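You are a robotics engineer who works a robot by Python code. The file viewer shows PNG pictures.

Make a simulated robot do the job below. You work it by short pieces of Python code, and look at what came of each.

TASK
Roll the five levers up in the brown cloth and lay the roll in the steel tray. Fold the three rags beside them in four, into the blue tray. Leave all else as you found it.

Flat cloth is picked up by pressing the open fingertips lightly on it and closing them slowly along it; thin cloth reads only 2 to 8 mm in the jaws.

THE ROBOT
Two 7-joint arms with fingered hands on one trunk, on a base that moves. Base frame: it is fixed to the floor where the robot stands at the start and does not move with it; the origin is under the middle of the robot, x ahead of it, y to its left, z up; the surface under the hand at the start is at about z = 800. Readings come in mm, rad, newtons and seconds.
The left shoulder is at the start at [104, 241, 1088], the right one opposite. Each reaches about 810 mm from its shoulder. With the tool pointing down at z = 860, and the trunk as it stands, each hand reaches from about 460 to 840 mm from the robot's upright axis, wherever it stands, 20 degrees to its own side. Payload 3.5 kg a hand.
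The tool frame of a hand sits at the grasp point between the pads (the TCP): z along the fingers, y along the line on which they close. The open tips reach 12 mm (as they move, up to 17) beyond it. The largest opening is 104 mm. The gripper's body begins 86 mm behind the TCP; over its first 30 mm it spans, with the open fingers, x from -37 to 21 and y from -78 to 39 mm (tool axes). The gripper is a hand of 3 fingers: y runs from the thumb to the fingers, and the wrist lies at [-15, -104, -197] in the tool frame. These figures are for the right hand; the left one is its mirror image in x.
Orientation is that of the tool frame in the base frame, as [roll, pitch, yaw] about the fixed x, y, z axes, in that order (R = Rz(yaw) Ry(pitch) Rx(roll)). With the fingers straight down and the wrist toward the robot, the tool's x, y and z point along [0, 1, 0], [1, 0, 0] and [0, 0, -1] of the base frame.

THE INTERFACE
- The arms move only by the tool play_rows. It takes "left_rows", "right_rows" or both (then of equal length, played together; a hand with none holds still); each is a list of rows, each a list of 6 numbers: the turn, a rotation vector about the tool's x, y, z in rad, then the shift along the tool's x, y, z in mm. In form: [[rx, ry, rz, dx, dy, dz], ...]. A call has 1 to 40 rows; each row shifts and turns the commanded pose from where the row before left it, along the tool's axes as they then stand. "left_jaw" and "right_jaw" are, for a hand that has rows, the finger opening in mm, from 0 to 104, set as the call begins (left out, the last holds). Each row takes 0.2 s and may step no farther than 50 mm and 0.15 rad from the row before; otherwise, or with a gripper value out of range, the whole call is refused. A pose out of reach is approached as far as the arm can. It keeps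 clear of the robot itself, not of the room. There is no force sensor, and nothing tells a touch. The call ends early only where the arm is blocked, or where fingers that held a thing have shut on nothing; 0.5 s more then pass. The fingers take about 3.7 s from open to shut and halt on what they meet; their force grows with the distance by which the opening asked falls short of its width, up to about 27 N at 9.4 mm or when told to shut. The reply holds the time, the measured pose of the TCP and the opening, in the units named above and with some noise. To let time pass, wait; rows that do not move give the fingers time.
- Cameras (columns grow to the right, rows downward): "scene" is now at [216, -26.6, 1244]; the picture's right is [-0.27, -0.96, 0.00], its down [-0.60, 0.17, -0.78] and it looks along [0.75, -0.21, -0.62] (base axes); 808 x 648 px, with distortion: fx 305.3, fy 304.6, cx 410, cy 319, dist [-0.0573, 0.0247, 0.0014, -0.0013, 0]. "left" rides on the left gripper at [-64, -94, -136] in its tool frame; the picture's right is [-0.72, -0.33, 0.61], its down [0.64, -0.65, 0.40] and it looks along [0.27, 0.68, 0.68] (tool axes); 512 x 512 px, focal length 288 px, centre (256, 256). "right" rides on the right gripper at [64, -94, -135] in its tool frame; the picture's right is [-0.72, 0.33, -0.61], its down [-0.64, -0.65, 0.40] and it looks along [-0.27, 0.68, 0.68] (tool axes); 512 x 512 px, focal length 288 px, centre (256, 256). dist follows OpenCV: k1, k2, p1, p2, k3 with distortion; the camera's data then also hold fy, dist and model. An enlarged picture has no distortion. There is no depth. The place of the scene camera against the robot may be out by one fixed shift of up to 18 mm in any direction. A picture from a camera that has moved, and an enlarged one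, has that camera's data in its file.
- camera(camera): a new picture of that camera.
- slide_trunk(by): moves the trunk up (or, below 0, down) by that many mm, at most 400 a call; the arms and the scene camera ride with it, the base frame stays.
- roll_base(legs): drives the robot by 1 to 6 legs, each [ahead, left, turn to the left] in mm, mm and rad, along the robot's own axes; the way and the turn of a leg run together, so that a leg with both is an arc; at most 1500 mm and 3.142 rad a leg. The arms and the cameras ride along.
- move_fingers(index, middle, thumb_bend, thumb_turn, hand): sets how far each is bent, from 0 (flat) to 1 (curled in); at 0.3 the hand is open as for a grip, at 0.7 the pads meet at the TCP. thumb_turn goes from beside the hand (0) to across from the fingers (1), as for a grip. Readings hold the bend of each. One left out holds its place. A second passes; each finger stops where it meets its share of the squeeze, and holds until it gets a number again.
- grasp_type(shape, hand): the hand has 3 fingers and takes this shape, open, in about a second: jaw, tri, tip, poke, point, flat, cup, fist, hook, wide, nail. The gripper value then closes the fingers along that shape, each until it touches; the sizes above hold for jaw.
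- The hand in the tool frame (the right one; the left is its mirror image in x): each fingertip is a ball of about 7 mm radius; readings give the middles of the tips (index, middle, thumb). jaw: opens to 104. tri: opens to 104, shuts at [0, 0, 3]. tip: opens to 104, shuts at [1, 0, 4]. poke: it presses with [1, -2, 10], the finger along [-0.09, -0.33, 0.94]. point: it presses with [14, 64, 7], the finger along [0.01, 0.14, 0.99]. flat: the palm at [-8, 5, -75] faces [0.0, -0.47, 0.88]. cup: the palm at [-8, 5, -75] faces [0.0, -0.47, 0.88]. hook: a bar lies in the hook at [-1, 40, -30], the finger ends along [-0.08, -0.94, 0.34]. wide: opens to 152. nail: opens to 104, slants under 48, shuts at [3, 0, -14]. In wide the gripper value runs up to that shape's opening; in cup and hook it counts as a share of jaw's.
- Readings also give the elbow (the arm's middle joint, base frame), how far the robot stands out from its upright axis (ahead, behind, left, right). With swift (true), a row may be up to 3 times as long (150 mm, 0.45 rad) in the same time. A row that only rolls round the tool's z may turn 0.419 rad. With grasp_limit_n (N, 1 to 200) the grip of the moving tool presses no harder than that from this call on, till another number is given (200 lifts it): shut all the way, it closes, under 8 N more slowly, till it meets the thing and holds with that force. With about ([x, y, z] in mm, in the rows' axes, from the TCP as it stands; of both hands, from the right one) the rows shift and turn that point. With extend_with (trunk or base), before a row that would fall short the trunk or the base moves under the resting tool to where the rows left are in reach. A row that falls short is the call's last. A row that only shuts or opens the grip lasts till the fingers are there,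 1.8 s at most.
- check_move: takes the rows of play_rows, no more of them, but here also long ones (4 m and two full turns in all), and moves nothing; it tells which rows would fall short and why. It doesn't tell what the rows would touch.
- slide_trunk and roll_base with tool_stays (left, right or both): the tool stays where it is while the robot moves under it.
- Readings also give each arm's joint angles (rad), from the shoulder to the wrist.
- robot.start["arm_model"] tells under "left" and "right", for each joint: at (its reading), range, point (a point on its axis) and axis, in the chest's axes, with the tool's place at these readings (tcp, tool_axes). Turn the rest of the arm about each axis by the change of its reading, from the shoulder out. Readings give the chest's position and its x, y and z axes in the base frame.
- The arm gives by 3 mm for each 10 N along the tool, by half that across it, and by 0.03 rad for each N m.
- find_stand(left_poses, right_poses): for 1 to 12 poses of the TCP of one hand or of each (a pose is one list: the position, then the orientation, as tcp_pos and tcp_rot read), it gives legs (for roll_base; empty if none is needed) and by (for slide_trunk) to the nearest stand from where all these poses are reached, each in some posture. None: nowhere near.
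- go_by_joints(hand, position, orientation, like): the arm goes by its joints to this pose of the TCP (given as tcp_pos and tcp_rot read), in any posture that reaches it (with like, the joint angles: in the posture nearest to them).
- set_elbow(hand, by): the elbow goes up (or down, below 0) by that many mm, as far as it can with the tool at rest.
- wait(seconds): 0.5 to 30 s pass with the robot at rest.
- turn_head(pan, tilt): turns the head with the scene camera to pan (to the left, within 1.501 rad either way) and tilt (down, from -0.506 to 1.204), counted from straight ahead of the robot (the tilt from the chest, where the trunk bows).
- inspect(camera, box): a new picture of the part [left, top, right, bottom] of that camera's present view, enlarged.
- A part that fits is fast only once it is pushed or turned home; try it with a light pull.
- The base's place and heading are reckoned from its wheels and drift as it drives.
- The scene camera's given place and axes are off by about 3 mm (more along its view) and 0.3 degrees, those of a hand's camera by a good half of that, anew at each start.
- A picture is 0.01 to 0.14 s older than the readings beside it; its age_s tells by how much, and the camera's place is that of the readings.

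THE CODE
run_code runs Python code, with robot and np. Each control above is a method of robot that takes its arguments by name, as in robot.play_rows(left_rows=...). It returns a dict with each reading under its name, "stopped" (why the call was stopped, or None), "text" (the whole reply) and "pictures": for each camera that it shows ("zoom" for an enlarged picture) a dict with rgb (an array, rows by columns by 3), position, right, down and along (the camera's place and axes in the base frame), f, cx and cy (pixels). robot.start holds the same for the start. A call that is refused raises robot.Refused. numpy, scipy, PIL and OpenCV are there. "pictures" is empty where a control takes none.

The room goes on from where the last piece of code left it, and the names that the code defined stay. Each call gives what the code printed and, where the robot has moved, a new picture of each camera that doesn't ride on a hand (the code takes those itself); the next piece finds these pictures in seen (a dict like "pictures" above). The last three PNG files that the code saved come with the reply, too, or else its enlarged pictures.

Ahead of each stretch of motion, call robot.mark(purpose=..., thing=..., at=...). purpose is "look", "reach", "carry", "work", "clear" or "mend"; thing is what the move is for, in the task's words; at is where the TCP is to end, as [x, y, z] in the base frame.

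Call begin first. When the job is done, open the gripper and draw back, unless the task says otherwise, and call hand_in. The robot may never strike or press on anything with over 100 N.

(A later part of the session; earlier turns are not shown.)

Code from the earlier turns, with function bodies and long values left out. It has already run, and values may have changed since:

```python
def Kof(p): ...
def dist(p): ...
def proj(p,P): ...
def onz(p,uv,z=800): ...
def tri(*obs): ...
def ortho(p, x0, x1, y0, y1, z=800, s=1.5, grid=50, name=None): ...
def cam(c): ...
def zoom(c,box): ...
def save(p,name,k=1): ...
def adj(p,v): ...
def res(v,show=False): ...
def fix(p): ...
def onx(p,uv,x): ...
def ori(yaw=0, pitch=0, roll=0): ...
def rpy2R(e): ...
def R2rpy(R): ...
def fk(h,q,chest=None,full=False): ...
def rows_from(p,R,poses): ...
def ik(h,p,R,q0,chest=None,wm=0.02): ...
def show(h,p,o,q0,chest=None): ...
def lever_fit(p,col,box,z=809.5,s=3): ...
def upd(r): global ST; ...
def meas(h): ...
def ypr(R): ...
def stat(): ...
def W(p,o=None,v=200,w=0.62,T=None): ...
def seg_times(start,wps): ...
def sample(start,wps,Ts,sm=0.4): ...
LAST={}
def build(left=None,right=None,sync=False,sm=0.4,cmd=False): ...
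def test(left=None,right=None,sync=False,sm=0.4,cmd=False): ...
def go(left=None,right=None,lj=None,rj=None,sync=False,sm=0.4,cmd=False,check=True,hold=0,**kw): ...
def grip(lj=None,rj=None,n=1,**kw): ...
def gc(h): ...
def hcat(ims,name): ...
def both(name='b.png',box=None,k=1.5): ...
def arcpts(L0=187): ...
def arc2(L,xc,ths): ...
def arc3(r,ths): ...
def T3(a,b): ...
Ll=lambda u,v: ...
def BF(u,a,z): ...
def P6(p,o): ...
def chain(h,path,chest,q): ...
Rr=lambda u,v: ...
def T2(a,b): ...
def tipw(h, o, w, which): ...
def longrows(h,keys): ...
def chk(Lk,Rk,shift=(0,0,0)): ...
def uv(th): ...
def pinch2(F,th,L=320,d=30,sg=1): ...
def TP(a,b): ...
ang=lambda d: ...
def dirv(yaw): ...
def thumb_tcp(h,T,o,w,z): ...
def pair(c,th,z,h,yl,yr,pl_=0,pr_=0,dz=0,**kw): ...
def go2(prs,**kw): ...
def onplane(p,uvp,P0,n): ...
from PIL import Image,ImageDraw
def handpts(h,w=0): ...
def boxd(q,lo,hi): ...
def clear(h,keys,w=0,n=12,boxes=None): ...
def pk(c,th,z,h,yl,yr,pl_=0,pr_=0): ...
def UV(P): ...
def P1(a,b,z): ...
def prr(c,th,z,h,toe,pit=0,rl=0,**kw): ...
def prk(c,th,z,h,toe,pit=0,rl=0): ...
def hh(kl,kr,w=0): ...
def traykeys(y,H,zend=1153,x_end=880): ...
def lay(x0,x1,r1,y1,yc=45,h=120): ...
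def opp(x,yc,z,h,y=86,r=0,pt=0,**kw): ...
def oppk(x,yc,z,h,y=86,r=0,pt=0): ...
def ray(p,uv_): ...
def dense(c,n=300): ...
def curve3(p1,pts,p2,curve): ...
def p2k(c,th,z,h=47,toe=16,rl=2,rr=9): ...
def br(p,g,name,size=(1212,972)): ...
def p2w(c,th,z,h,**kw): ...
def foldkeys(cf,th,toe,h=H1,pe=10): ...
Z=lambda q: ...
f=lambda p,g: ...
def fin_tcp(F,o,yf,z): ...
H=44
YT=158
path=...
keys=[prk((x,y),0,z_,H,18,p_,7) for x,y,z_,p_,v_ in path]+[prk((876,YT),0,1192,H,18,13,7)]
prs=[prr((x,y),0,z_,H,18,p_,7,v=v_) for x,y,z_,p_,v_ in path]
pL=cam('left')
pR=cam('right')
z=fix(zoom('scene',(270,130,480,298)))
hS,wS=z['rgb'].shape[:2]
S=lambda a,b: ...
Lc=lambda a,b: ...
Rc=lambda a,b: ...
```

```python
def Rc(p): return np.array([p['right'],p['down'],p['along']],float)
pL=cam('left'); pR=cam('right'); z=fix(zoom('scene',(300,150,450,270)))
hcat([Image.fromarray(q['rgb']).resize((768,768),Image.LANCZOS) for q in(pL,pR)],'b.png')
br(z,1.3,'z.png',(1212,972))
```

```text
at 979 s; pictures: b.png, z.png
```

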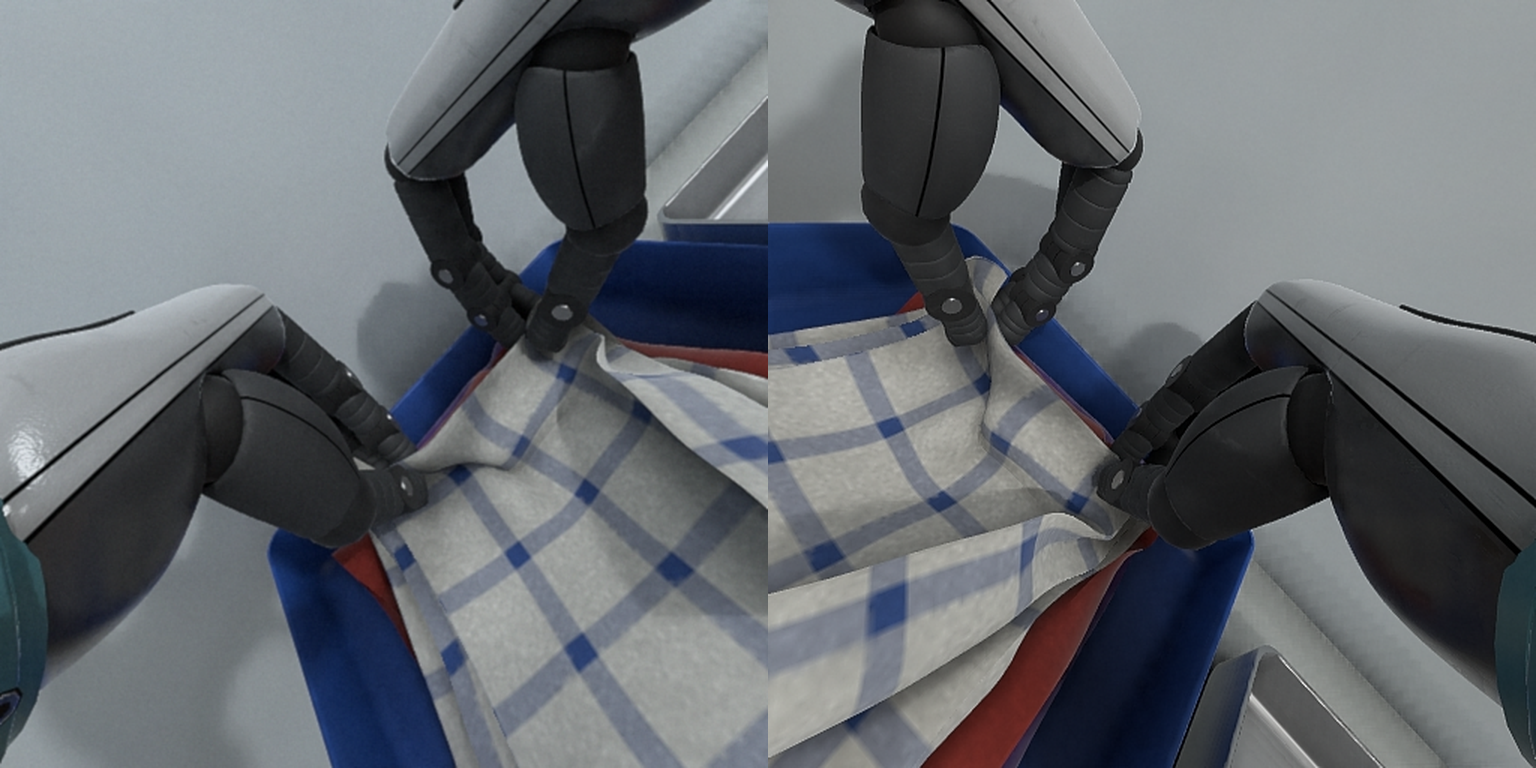

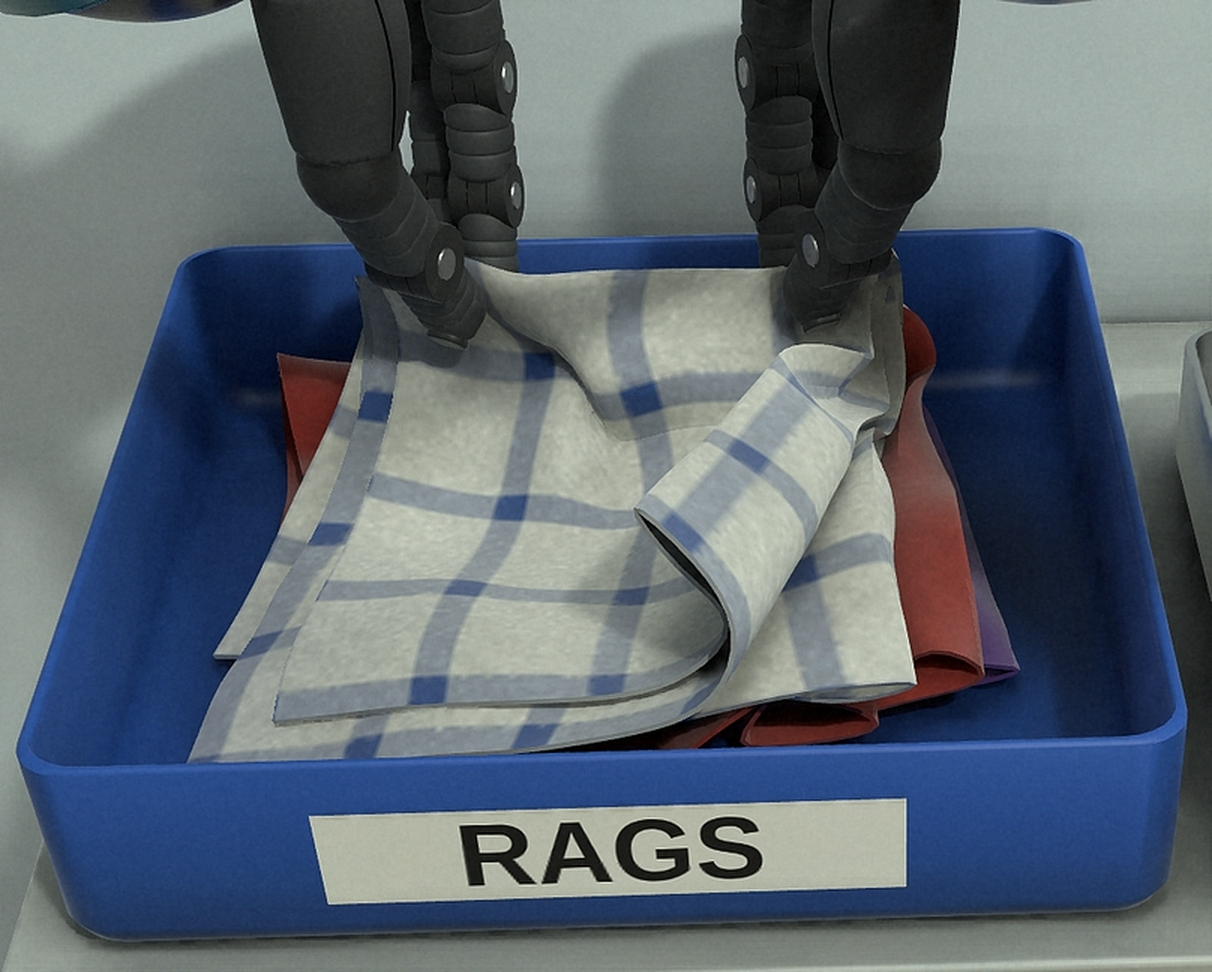

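```python
oS=lambda a,b:(z,(a/1.5,b/1.5))
oL=lambda a,b:(pL,(a/1.5,b/1.5))
oR=lambda a,b:(pR,((a-768)/1.5,b/1.5))
print('flap sq',tri(oS(745,455),oL(743,447),oR(887,608)))
print('sq a',tri(oS(641,401),oL(522,452),oR(998,443)))
print('sq b',tri(oL(588,493),oR(940,501)))
print('sq c',tri(oS(511,507),oL(581,652),oR(765,455)))
print('sq d',tri(oS(640,520),oL(675,570),oR(823,556)))
print('sq e',tri(oS(539,367),oL(460,473),oR(985,383)))
print('sq f',tri(oL(517,555),oR(890,427)))
print(z['position'])
for nm,q in dict(tip=(637,508),sq2=(682,533),mid=(730,630),root=(690,680),sq3=(607,686),sq4=(630,597),corner_low=(915,684),fl=(274,722)).items():
    print(nm,[np.round(onz(z,oS(*q)[1],zz)[0]).tolist() for zz in(1160,1175,1190,1205,1220)])
```

```text
flap sq (array([ 787.8,  134.9, 1187.7]), array([0.7, 2.3, 2. ]))
sq a (array([ 857.1,  161.1, 1165.2]), array([0.4, 0.5, 0.5]))
sq b (array([ 832.2,  157.5, 1151.9]), array([1., 1.]))
sq c (array([ 794.3,  193.4, 1171.2]), array([5.2, 6.9, 2.7]))
sq d (array([ 791.1,  161.6, 1168. ]), array([3. , 4.7, 3.5]))
sq e (array([ 869.6,  185.3, 1169.1]), array([0.9, 1.4, 0.8]))
sq f (array([ 836.7,  192.7, 1152.1]), array([1.2, 1.2]))
[ 295.   132.4 1448.9]
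tip [[816.0, 161.0, 1160.0], [789.0, 160.0, 1175.0], [762.0, 158.0, 1190.0], [735.0, 157.0, 1205.0], [708.0, 155.0, 1220.0]]
sq2 [[804.0, 151.0, 1160.0], [778.0, 150.0, 1175.0], [751.0, 149.0, 1190.0], [725.0, 148.0, 1205.0], [698.0, 147.0, 1220.0]]
mid [[763.0, 140.0, 1160.0], [738.0, 140.0, 1175.0], [714.0, 140.0, 1190.0], [690.0, 139.0, 1205.0], [666.0, 139.0, 1220.0]]
root [[744.0, 149.0, 1160.0], [720.0, 148.0, 1175.0], [697.0, 147.0, 1190.0], [674.0, 147.0, 1205.0], [651.0, 146.0, 1220.0]]
sq3 [[742.0, 167.0, 1160.0], [719.0, 165.0, 1175.0], [696.0, 163.0, 1190.0], [673.0, 161.0, 1205.0], [649.0, 160.0, 1220.0]]
sq4 [[777.0, 162.0, 1160.0], [752.0, 161.0, 1175.0], [727.0, 159.0, 1190.0], [702.0, 158.0, 1205.0], [677.0, 156.0, 1220.0]]
corner_low [[740.0, 101.0, 1160.0], [717.0, 103.0, 1175.0], [694.0, 104.0, 1190.0], [670.0, 106.0, 1205.0], [647.0, 108.0, 1220.0]]
fl [[733.0, 236.0, 1160.0], [710.0, 231.0, 1175.0], [687.0, 225.0, 1190.0], [664.0, 220.0, 1205.0], [642.0, 215.0, 1220.0]]
at 979 s; pictures: none, as the robot has not moved
```

```python
robot.mark(purpose='clear',thing='checked rag',at=[872,YT+H,1230])
a=prr((879,YT),0,1189,H,18,13,7,T=1.3); b=prr((872,YT),0,1230,H,18,14,7,T=0.9)
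print(test([a[0],b[0]],[a[1],b[1]],True,0.3,True))
r=go2([a,b],cmd=True,lj=30,rj=30,sm=0.3)
pL=cam('left'); pR=cam('right'); z=fix(zoom('scene',(300,150,450,270)))
hcat([Image.fromarray(q['rgb']).resize((768,768),Image.LANCZOS) for q in(pL,pR)],'b.png')
br(z,1.3,'z.png',(1212,972))
```

```text
every row is in reach
left at [ 870.8  201.9 1231.2] [-18.1  14.1  -7.1] err [-1.2 -0.1  1.2] w 31.2 tips [[-6.1, 22.7, 4.5], [10.9, 21.6, 4.1], [-0.1, -23.2, 3.4]]
right at [ 873.   114.4 1229.7] [18.1 13.8  6.8] err [ 1.   0.4 -0.3] w 30.6 tips [[5.5, 22.7, 3.9], [-11.0, 22.2, 3.7], [-0.3, -22.4, 3.1]]
["left joints allow a turn about the tool's z of: [0.349, -1.047]", "right joints allow a turn about the tool's z of: [0.698, -0.175]"]
at 982 s; pictures: scene, b.png, z.png
```

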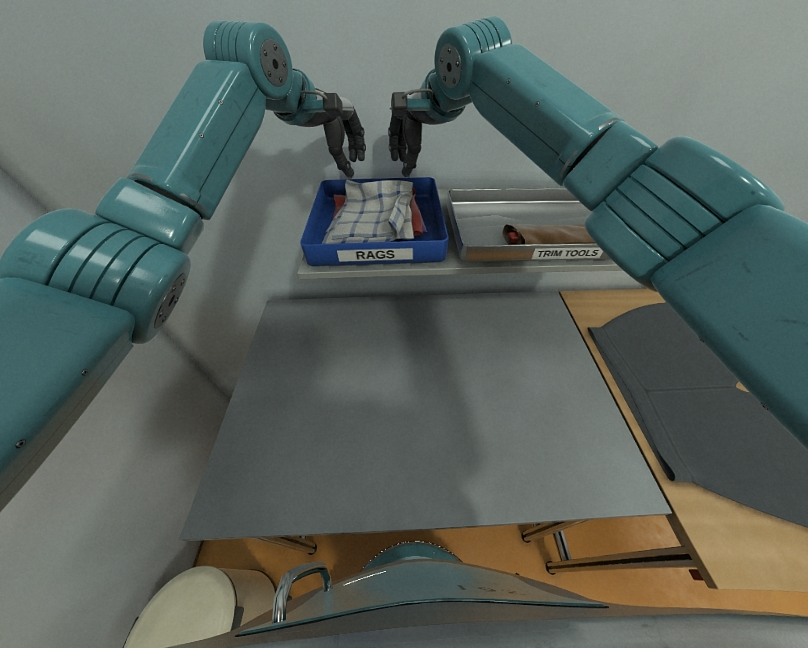

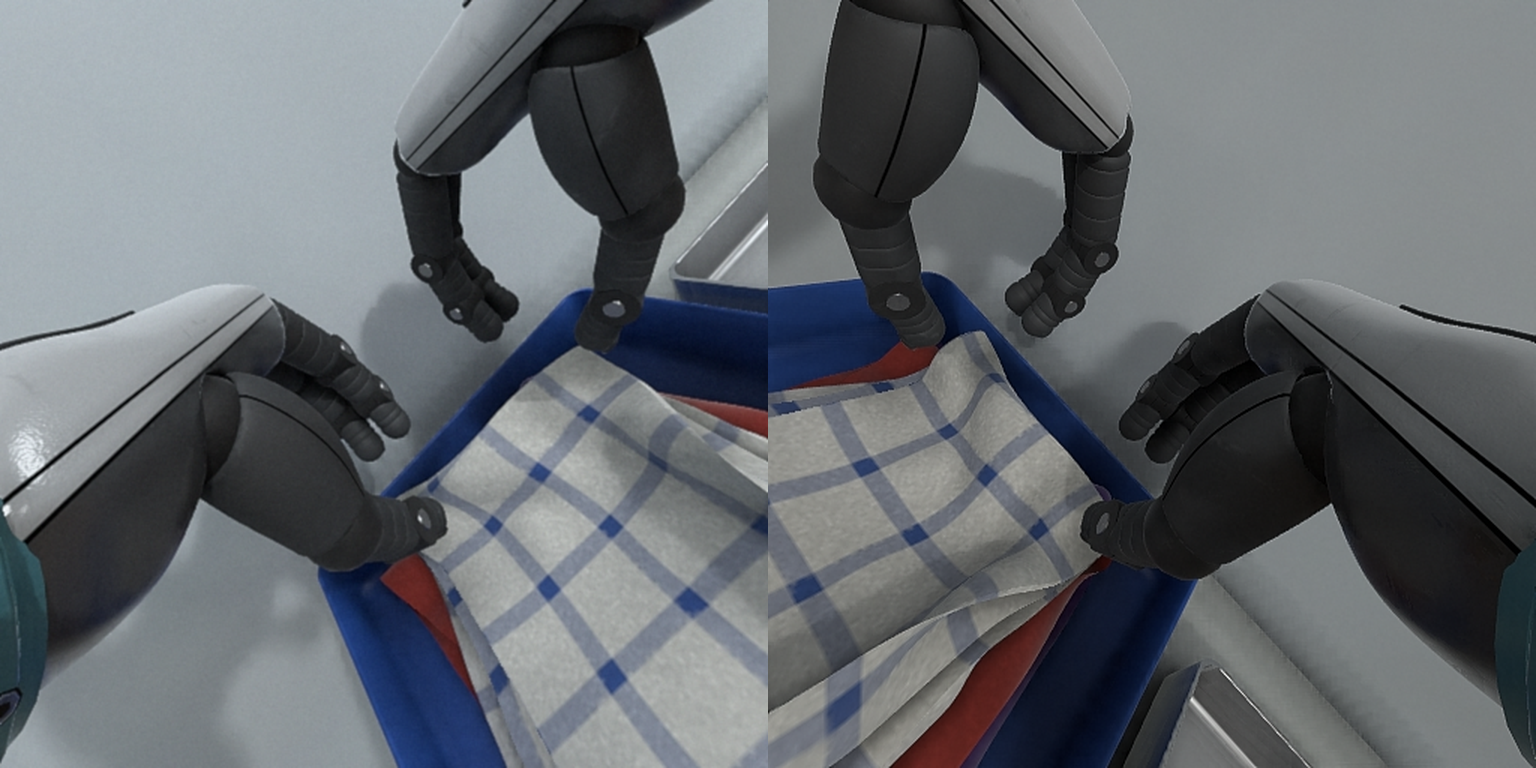

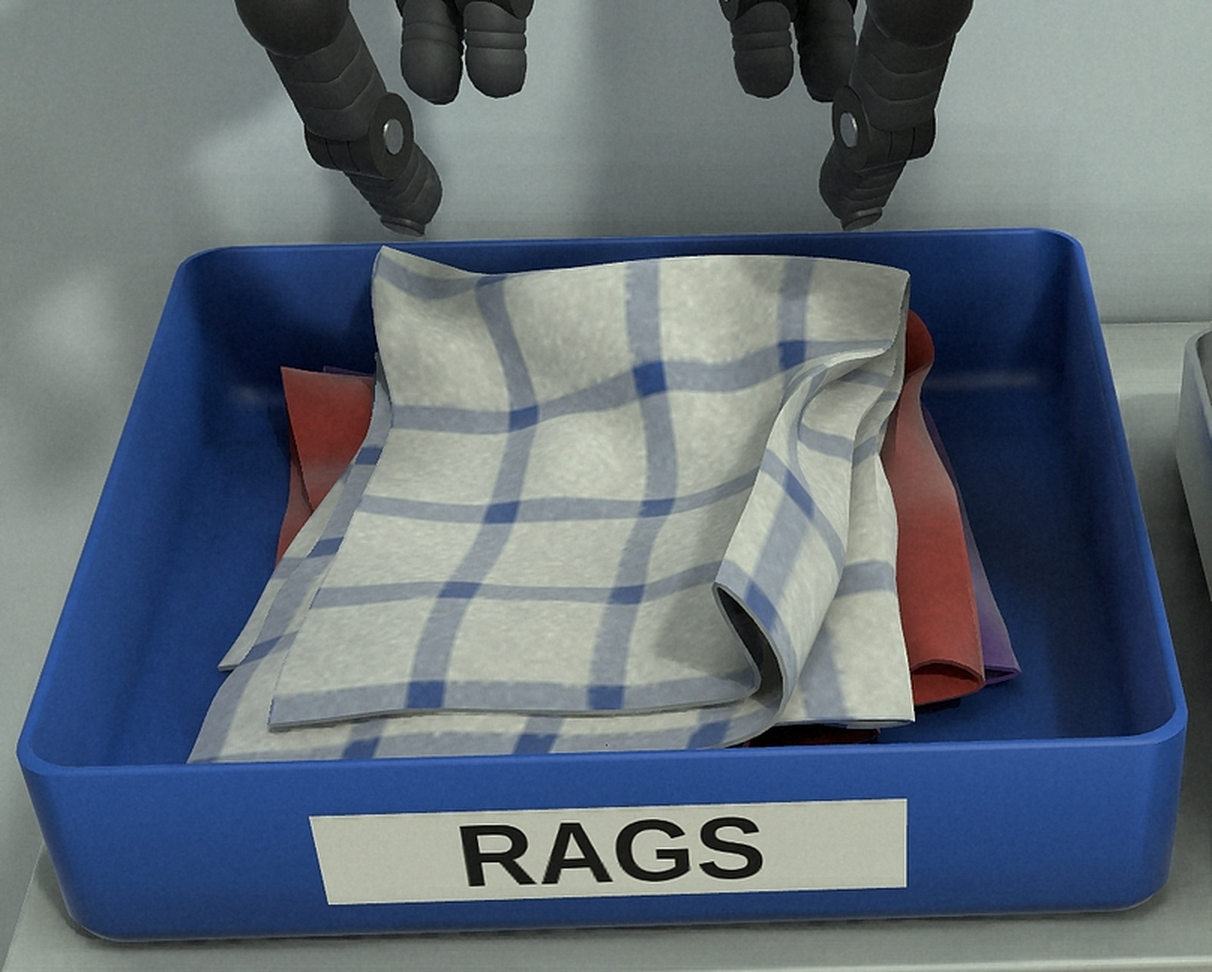

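```python
pL=cam('left'); pR=cam('right'); z=fix(zoom('scene',(300,150,450,270)))
print('flap sq',tri(oS(795,488),oR(843,705)))
print('sq',tri(oS(650,378),oL(538,472),oR(987,473)))
print('sq',tri(oS(655,508),oL(610,526),oR(915,533)))
print('sq',tri(oS(626,595),oL(692,602),oR(806,588)))
print('sq',tri(oS(457,590),oL(611,675)))
print('sq',tri(oS(792,353),oL(590,413),oR(1038,528)))
for nm,q in dict(tip=(715,585),sq2=(758,605),mid=(755,680),root=(720,700),sq3=(604,697),corner_low=(914,722),fl=(268,725),farL=(384,247),farR=(908,272)).items():
    print(nm,[np.round(onz(z,oS(*q)[1],zz)[0]).tolist() for zz in(1150,1160,1175,1190,1205)])
hcat([Image.fromarray(q['rgb']).resize((768,768),Image.LANCZOS) for q in(pL,pR)],'b.png')
br(z,1.3,'z.png',(1212,972)); stat()
```

```text
flap sq (array([ 775.3,  124.6, 1186.2]), array([0.7, 0.7]))
sq (array([ 868.3,  158.8, 1166.3]), array([0.8, 1.9, 1.3]))
sq (array([ 834.7,  157.8, 1150.2]), array([0.9, 2.1, 1.3]))
sq (array([ 796.1,  163.9, 1149.8]), array([1. , 2. , 1.4]))
sq (array([ 803. ,  203.3, 1147.9]), array([1.1, 1.1]))
sq (array([ 862.8,  123.3, 1174.5]), array([1. , 1.9, 0.9]))
tip [[798.0, 144.0, 1150.0], [781.0, 144.0, 1160.0], [756.0, 143.0, 1175.0], [731.0, 143.0, 1190.0], [706.0, 142.0, 1205.0]]
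sq2 [[789.0, 134.0, 1150.0], [773.0, 134.0, 1160.0], [748.0, 134.0, 1175.0], [723.0, 134.0, 1190.0], [698.0, 134.0, 1205.0]]
mid [[759.0, 136.0, 1150.0], [743.0, 135.0, 1160.0], [720.0, 135.0, 1175.0], [697.0, 135.0, 1190.0], [673.0, 135.0, 1205.0]]
root [[751.0, 143.0, 1150.0], [736.0, 143.0, 1160.0], [713.0, 143.0, 1175.0], [690.0, 142.0, 1190.0], [667.0, 141.0, 1205.0]]
sq3 [[754.0, 169.0, 1150.0], [738.0, 168.0, 1160.0], [715.0, 166.0, 1175.0], [692.0, 164.0, 1190.0], [669.0, 162.0, 1205.0]]
corner_low [[741.0, 101.0, 1150.0], [726.0, 102.0, 1160.0], [703.0, 104.0, 1175.0], [681.0, 106.0, 1190.0], [659.0, 107.0, 1205.0]]
fl [[747.0, 241.0, 1150.0], [732.0, 238.0, 1160.0], [709.0, 232.0, 1175.0], [686.0, 227.0, 1190.0], [664.0, 221.0, 1205.0]]
farL [[980.0, 236.0, 1150.0], [957.0, 232.0, 1160.0], [923.0, 227.0, 1175.0], [888.0, 222.0, 1190.0], [854.0, 217.0, 1205.0]]
farR [[957.0, 89.0, 1150.0], [935.0, 91.0, 1160.0], [902.0, 93.0, 1175.0], [868.0, 95.0, 1190.0], [835.0, 97.0, 1205.0]]
left [ 870.8  201.9 1231.2] [-18.1  14.1  -7.1] w 31.2 tips [[-6.1, 22.7, 4.5], [10.9, 21.6, 4.1], [-0.1, -23.2, 3.4]] q [1.454, 0.11, -0.642, 0.86, 0.756, -1.166, 0.155] elb [503.0, 377.0, 1280.0]
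right [ 873.   114.4 1229.7] [18.1 13.8  6.8] w 30.6 tips [[5.5, 22.7, 3.9], [-11.0, 22.2, 3.7], [-0.3, -22.4, 3.1]] q [1.627, -0.002, -1.056, 0.641, 1.012, -0.981, 0.309] elb [504.0, -94.0, 1323.0]
t 982.2 base [160.2, 117.2, 0.001] chest [182.6, 120.9, 1311.1] [0.9983, 0.0009, -0.0588] trunk [-405.0, 349.0]
at 982 s; pictures: b.png, z.png
```

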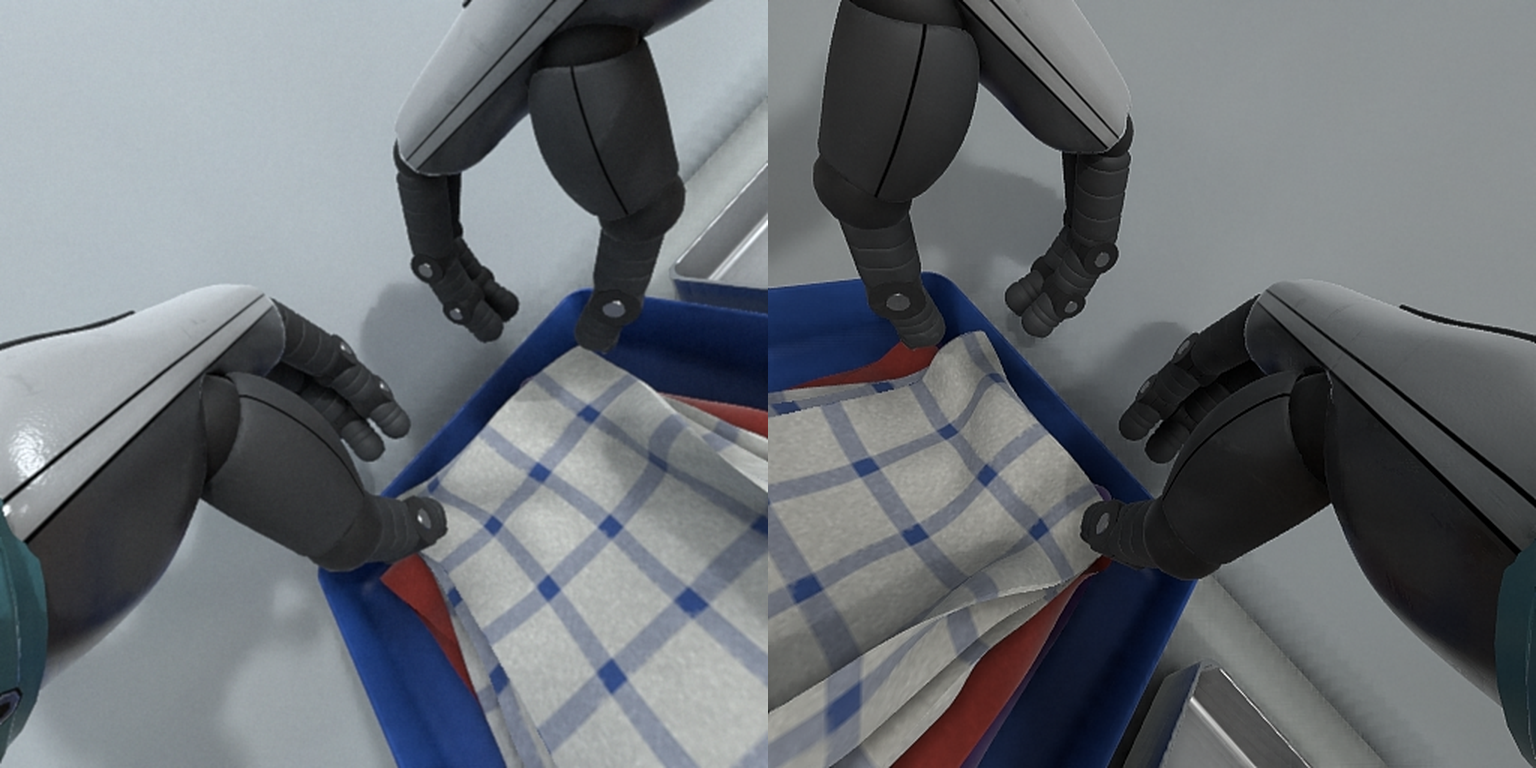

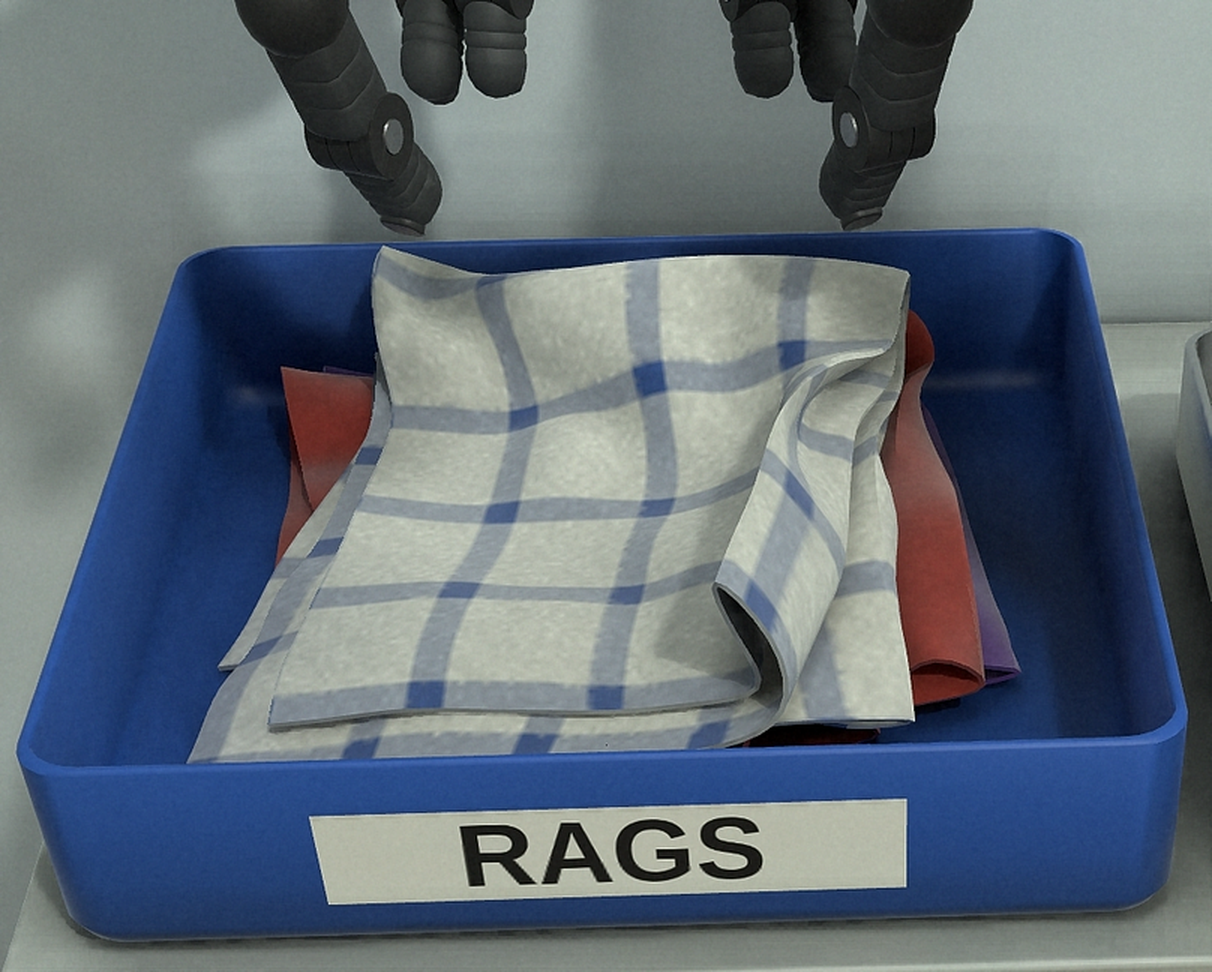

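```python
Rk=[((822,146,1226),(14,13,7)),((779,168,1196),(7,10,8)),((775,158,1184),(5,9,8)),((775,104,1178),(5,9,8)),((766,92,1218),(8,12,6))]
Lk=[((810,250,1246),(-16,16,-5)),((735,290,1250),(-14,19,-3)),((690,305,1246),(-13,20,-2)),((610,320,1232),(-12,22,0)),((590,324,1228),(-12,22,0))]
cur=lambda h:(LAST[h][0],tuple(ypr(LAST[h][1])))
Lall=[cur('left')]+Lk; Rall=[cur('right')]+Rk
for i in range(len(Lk)):
    out=[]
    for t in np.linspace(0,1,5):
        f=lambda K:(np.array(K[i][0])*(1-t)+np.array(K[i+1][0])*t,tuple(np.array(K[i][1],float)*(1-t)+np.array(K[i+1][1],float)*t))
        out.append(hh(f(Lall),f(Rall),30))
    print(out)
print(clear('left',Lall,30),clear('right',Rall,30))
print(chk(Lk,Rk))
Ts=[0.8,0.7,0.4,1.3,0.7]
Lw=[W(*k,T=t) for k,t in zip(Lk,Ts)]; Rw=[W(*k,T=t) for k,t in zip(Rk,Ts)]
print(test(Lw,Rw,True,0.25,False))
```

```text
[32, 32, 32, 32, 33]
[33, 36, 42, 48, 56]
[56, 67, 78, 78, 79]
[79, 88, 102, 119, 139]
[139, 144, 151, 157, 164]
(51, 1, array([ 872.,  202., 1230.])) (27, 14, array([ 775.,  104., 1178.]))
every row is in reach
left fingertips at the last pose, as now bent (base frame): [[612.0, 314.0, 1232.0], [614.0, 331.0, 1232.0], [571.0, 329.0, 1216.0]]
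right fingertips at the last pose, as now bent (base frame): [[787.0, 101.0, 1218.0], [790.0, 84.0, 1217.0], [744.0, 89.0, 1209.0]]
every row is in reach
at 982 s; pictures: scene
```

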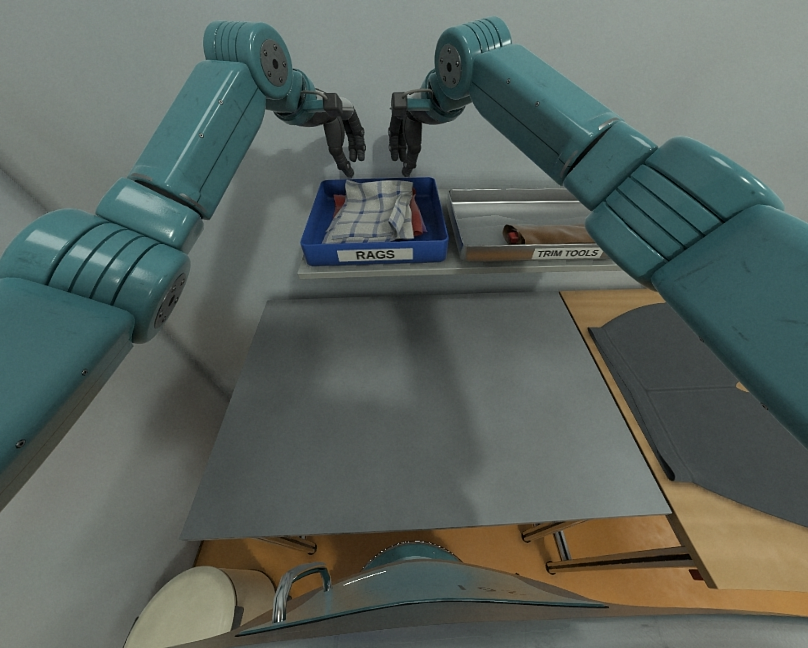

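```python
robot.mark(purpose='work',thing='checked rag',at=[775,104,1178])
Lk2=[((810,250,1246),(-16,16,-5)),((735,285,1250),(-14,19,-3)),((690,295,1246),(-13,20,-2)),((595,305,1230),(-12,22,0))]
Lw=[W(*k,T=t) for k,t in zip(Lk2,Ts)]
r=go(left=Lw,right=Rw[:4],sync=True,sm=0.25)
pR=cam('right'); z=fix(zoom('scene',(300,150,450,270)))
br(pR,1.4,'r.png',(900,900)); br(z,1.3,'z.png',(1212,972))
```

```text
left at [ 595.5  305.9 1229.3] [-12.1  22.2   0.1] err [ 0.5  0.9 -0.7] w 31.2 tips [[-6.1, 22.7, 4.5], [10.9, 21.6, 4.1], [-0.1, -23.2, 3.4]]
right at [ 775.2  104.4 1176.7] [4.9 9.1 8.3] err [ 0.2  0.4 -1.3] w 30.6 tips [[5.5, 22.7, 3.9], [-11.0, 22.2, 3.7], [-0.3, -22.4, 3.1]]
["left joints allow a turn about the tool's z of: [4.189, -1.571]", "right joints allow a turn about the tool's z of: [1.222, -1.571]"]
at 986 s; pictures: scene, r.png, z.png
```

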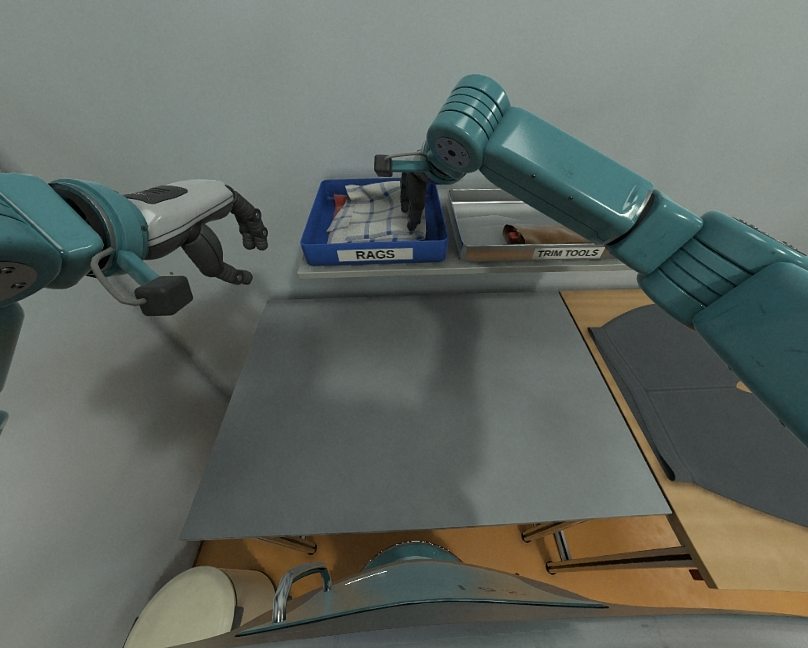

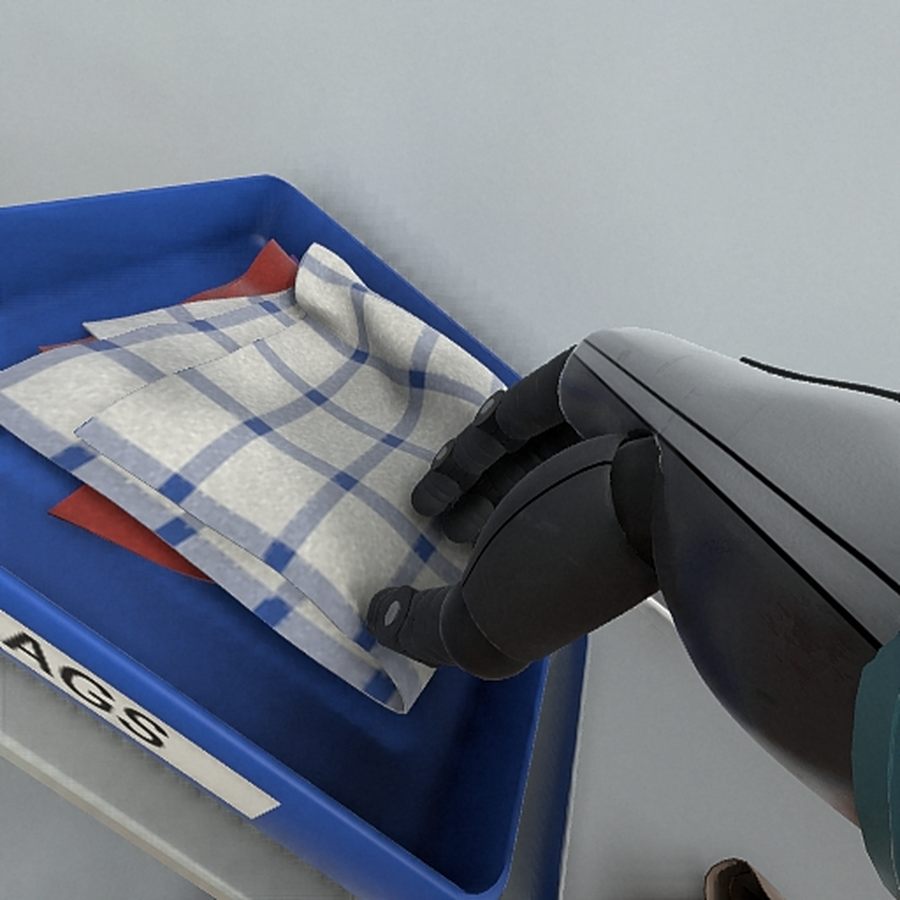

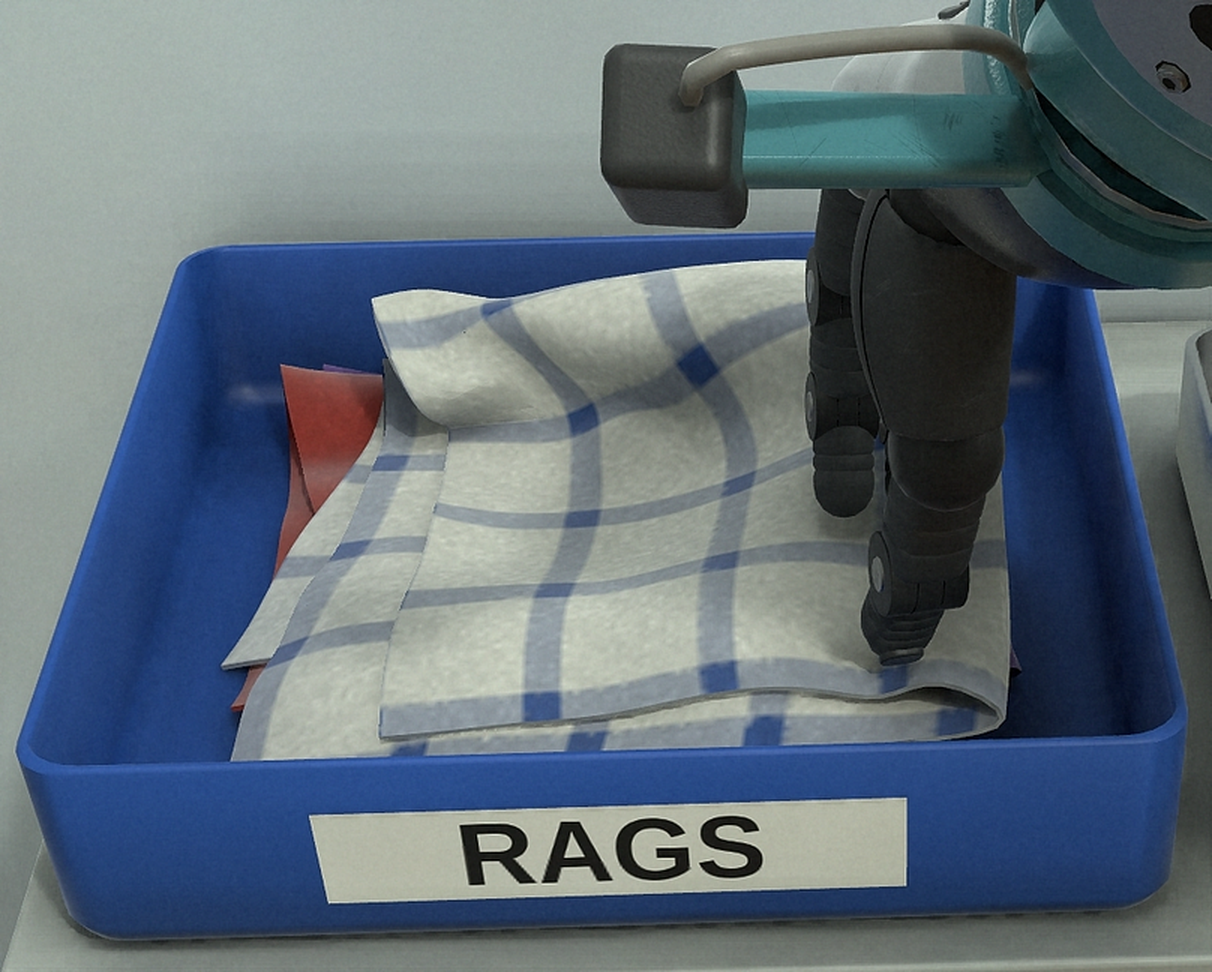

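```python
oR9=lambda a,b:(pR,(a*512/900,b*512/900))
print('top corner',tri(oS(380,735),oR9(74,432)))
print('3rd corner',tri(oS(221,667),oR9(83,324)))
print('fold corner',onz(pR,oR9(404,713)[1],1152))
print('sq top',tri(oS(541,705),oR9(176,490)))
print('sq top',tri(oS(716,675),oR9(280,553)))
print('red corner',onz(pR,oR9(49,513)[1],1140))
ortho(pR,690,940,40,300,z=1148,s=3.5,grid=25,name='o.png')
zr=zoom('right',(0,120,240,360)); br(zr,1.5,'zr.png',(1000,1000))
```

```text
top corner (array([ 753.6,  219. , 1142. ]), array([0.2, 0.2]))
3rd corner (array([ 799.6,  262. , 1131.6]), array([0.5, 0.5]))
fold corner [[ 737.2   81.1 1152. ]]
sq top (array([ 755.8,  182.7, 1146.8]), array([0.2, 0.2]))
sq top (array([ 755.8,  143.4, 1153.2]), array([0.5, 0.5]))
red corner [[ 729.7  202.1 1140. ]]
at 986 s; pictures: o.png, zr.png
```

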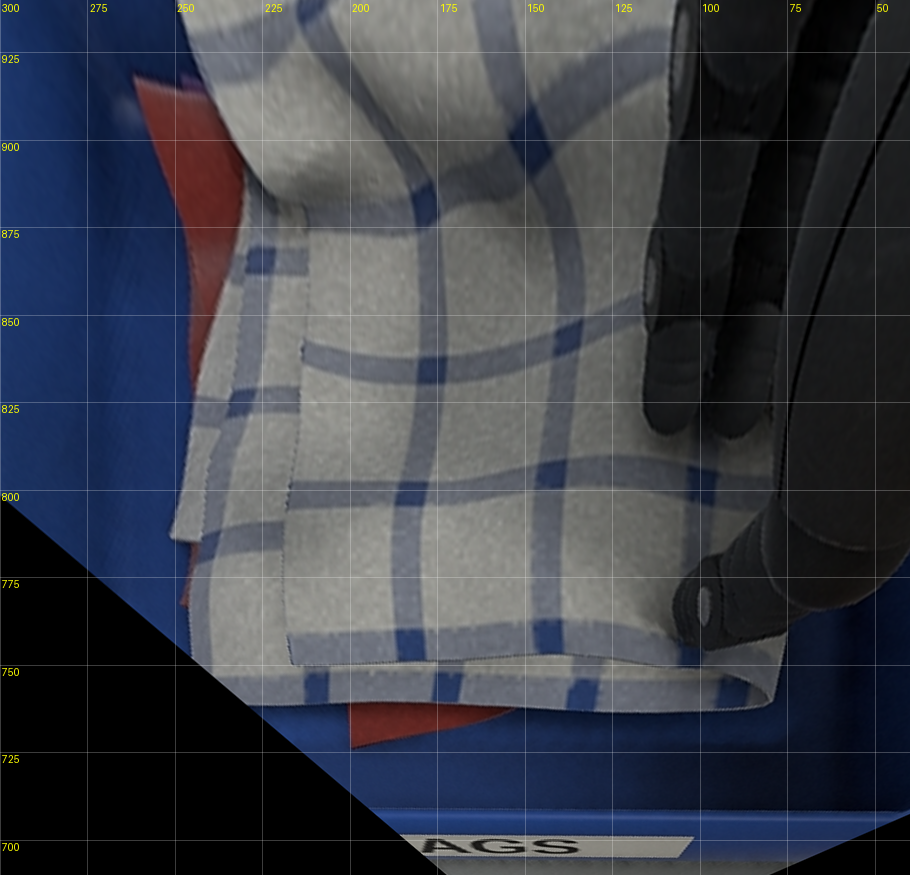

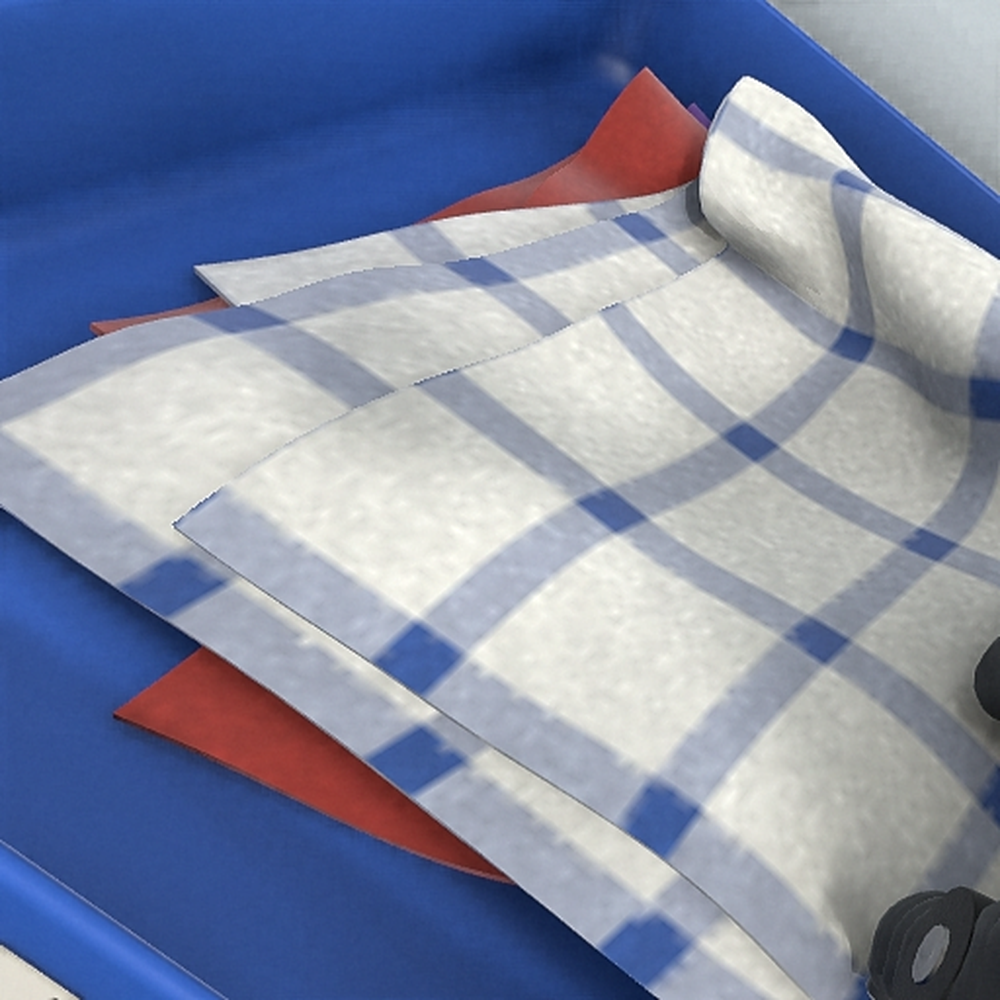

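```python
oZ=lambda a,b:(zr,(a*512/1000,b*512/1000))
print('crest sq (stripe4 x long1)',tri(oS(497,308),oZ(851,181)))
print('sq s3 x long1',tri(oS(582,418),oZ(853,346)))
print('sq s3 x long2',tri(oS(697,366),oR9(418,379)))
print('sq s2 x long1',tri(oS(581,518),oZ(750,442)))
print('sq s2 x long2',tri(oS(738,484),oR9(393,442)))
print('edge at stripe4',tri(oS(383,335),oZ(722,122)))
print('red far corner',tri(oS(281,365),oZ(646,68)))
print('L4 corner',tri(oS(221,667),oZ(194,266)))
print('red near corner',tri(oS(232,710),oZ(92,325)))
z2=fix(zoom('scene',(330,165,420,237))); br(z2,1.4,'z2.png',(1212,972))
zr2=zoom('right',(130,110,300,280)); br(zr2,1.4,'zr2.png',(1000,1000))
```

```text
crest sq (stripe4 x long1) (array([ 881.9,  195.9, 1178. ]), array([1., 1.]))
sq s3 x long1 (array([ 875.4,  176.8, 1151.6]), array([0., 0.]))
sq s3 x long2 (array([ 869.8,  146.6, 1167.1]), array([0.4, 0.4]))
sq s2 x long1 (array([ 835.3,  176.3, 1146.8]), array([0., 0.]))
sq s2 x long2 (array([ 833.7,  137.2, 1155.5]), array([0.7, 0.7]))
edge at stripe4 (array([ 877.7,  223.6, 1172.9]), array([0.1, 0.1]))
red far corner (array([ 907.7,  256.1, 1152.4]), array([0.9, 0.9]))
L4 corner (array([ 798.9,  262. , 1132.1]), array([0.7, 0.7]))
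red near corner (array([ 775.1,  255.7, 1135.8]), array([0.7, 0.7]))
at 986 s; pictures: z2.png, zr2.png
```

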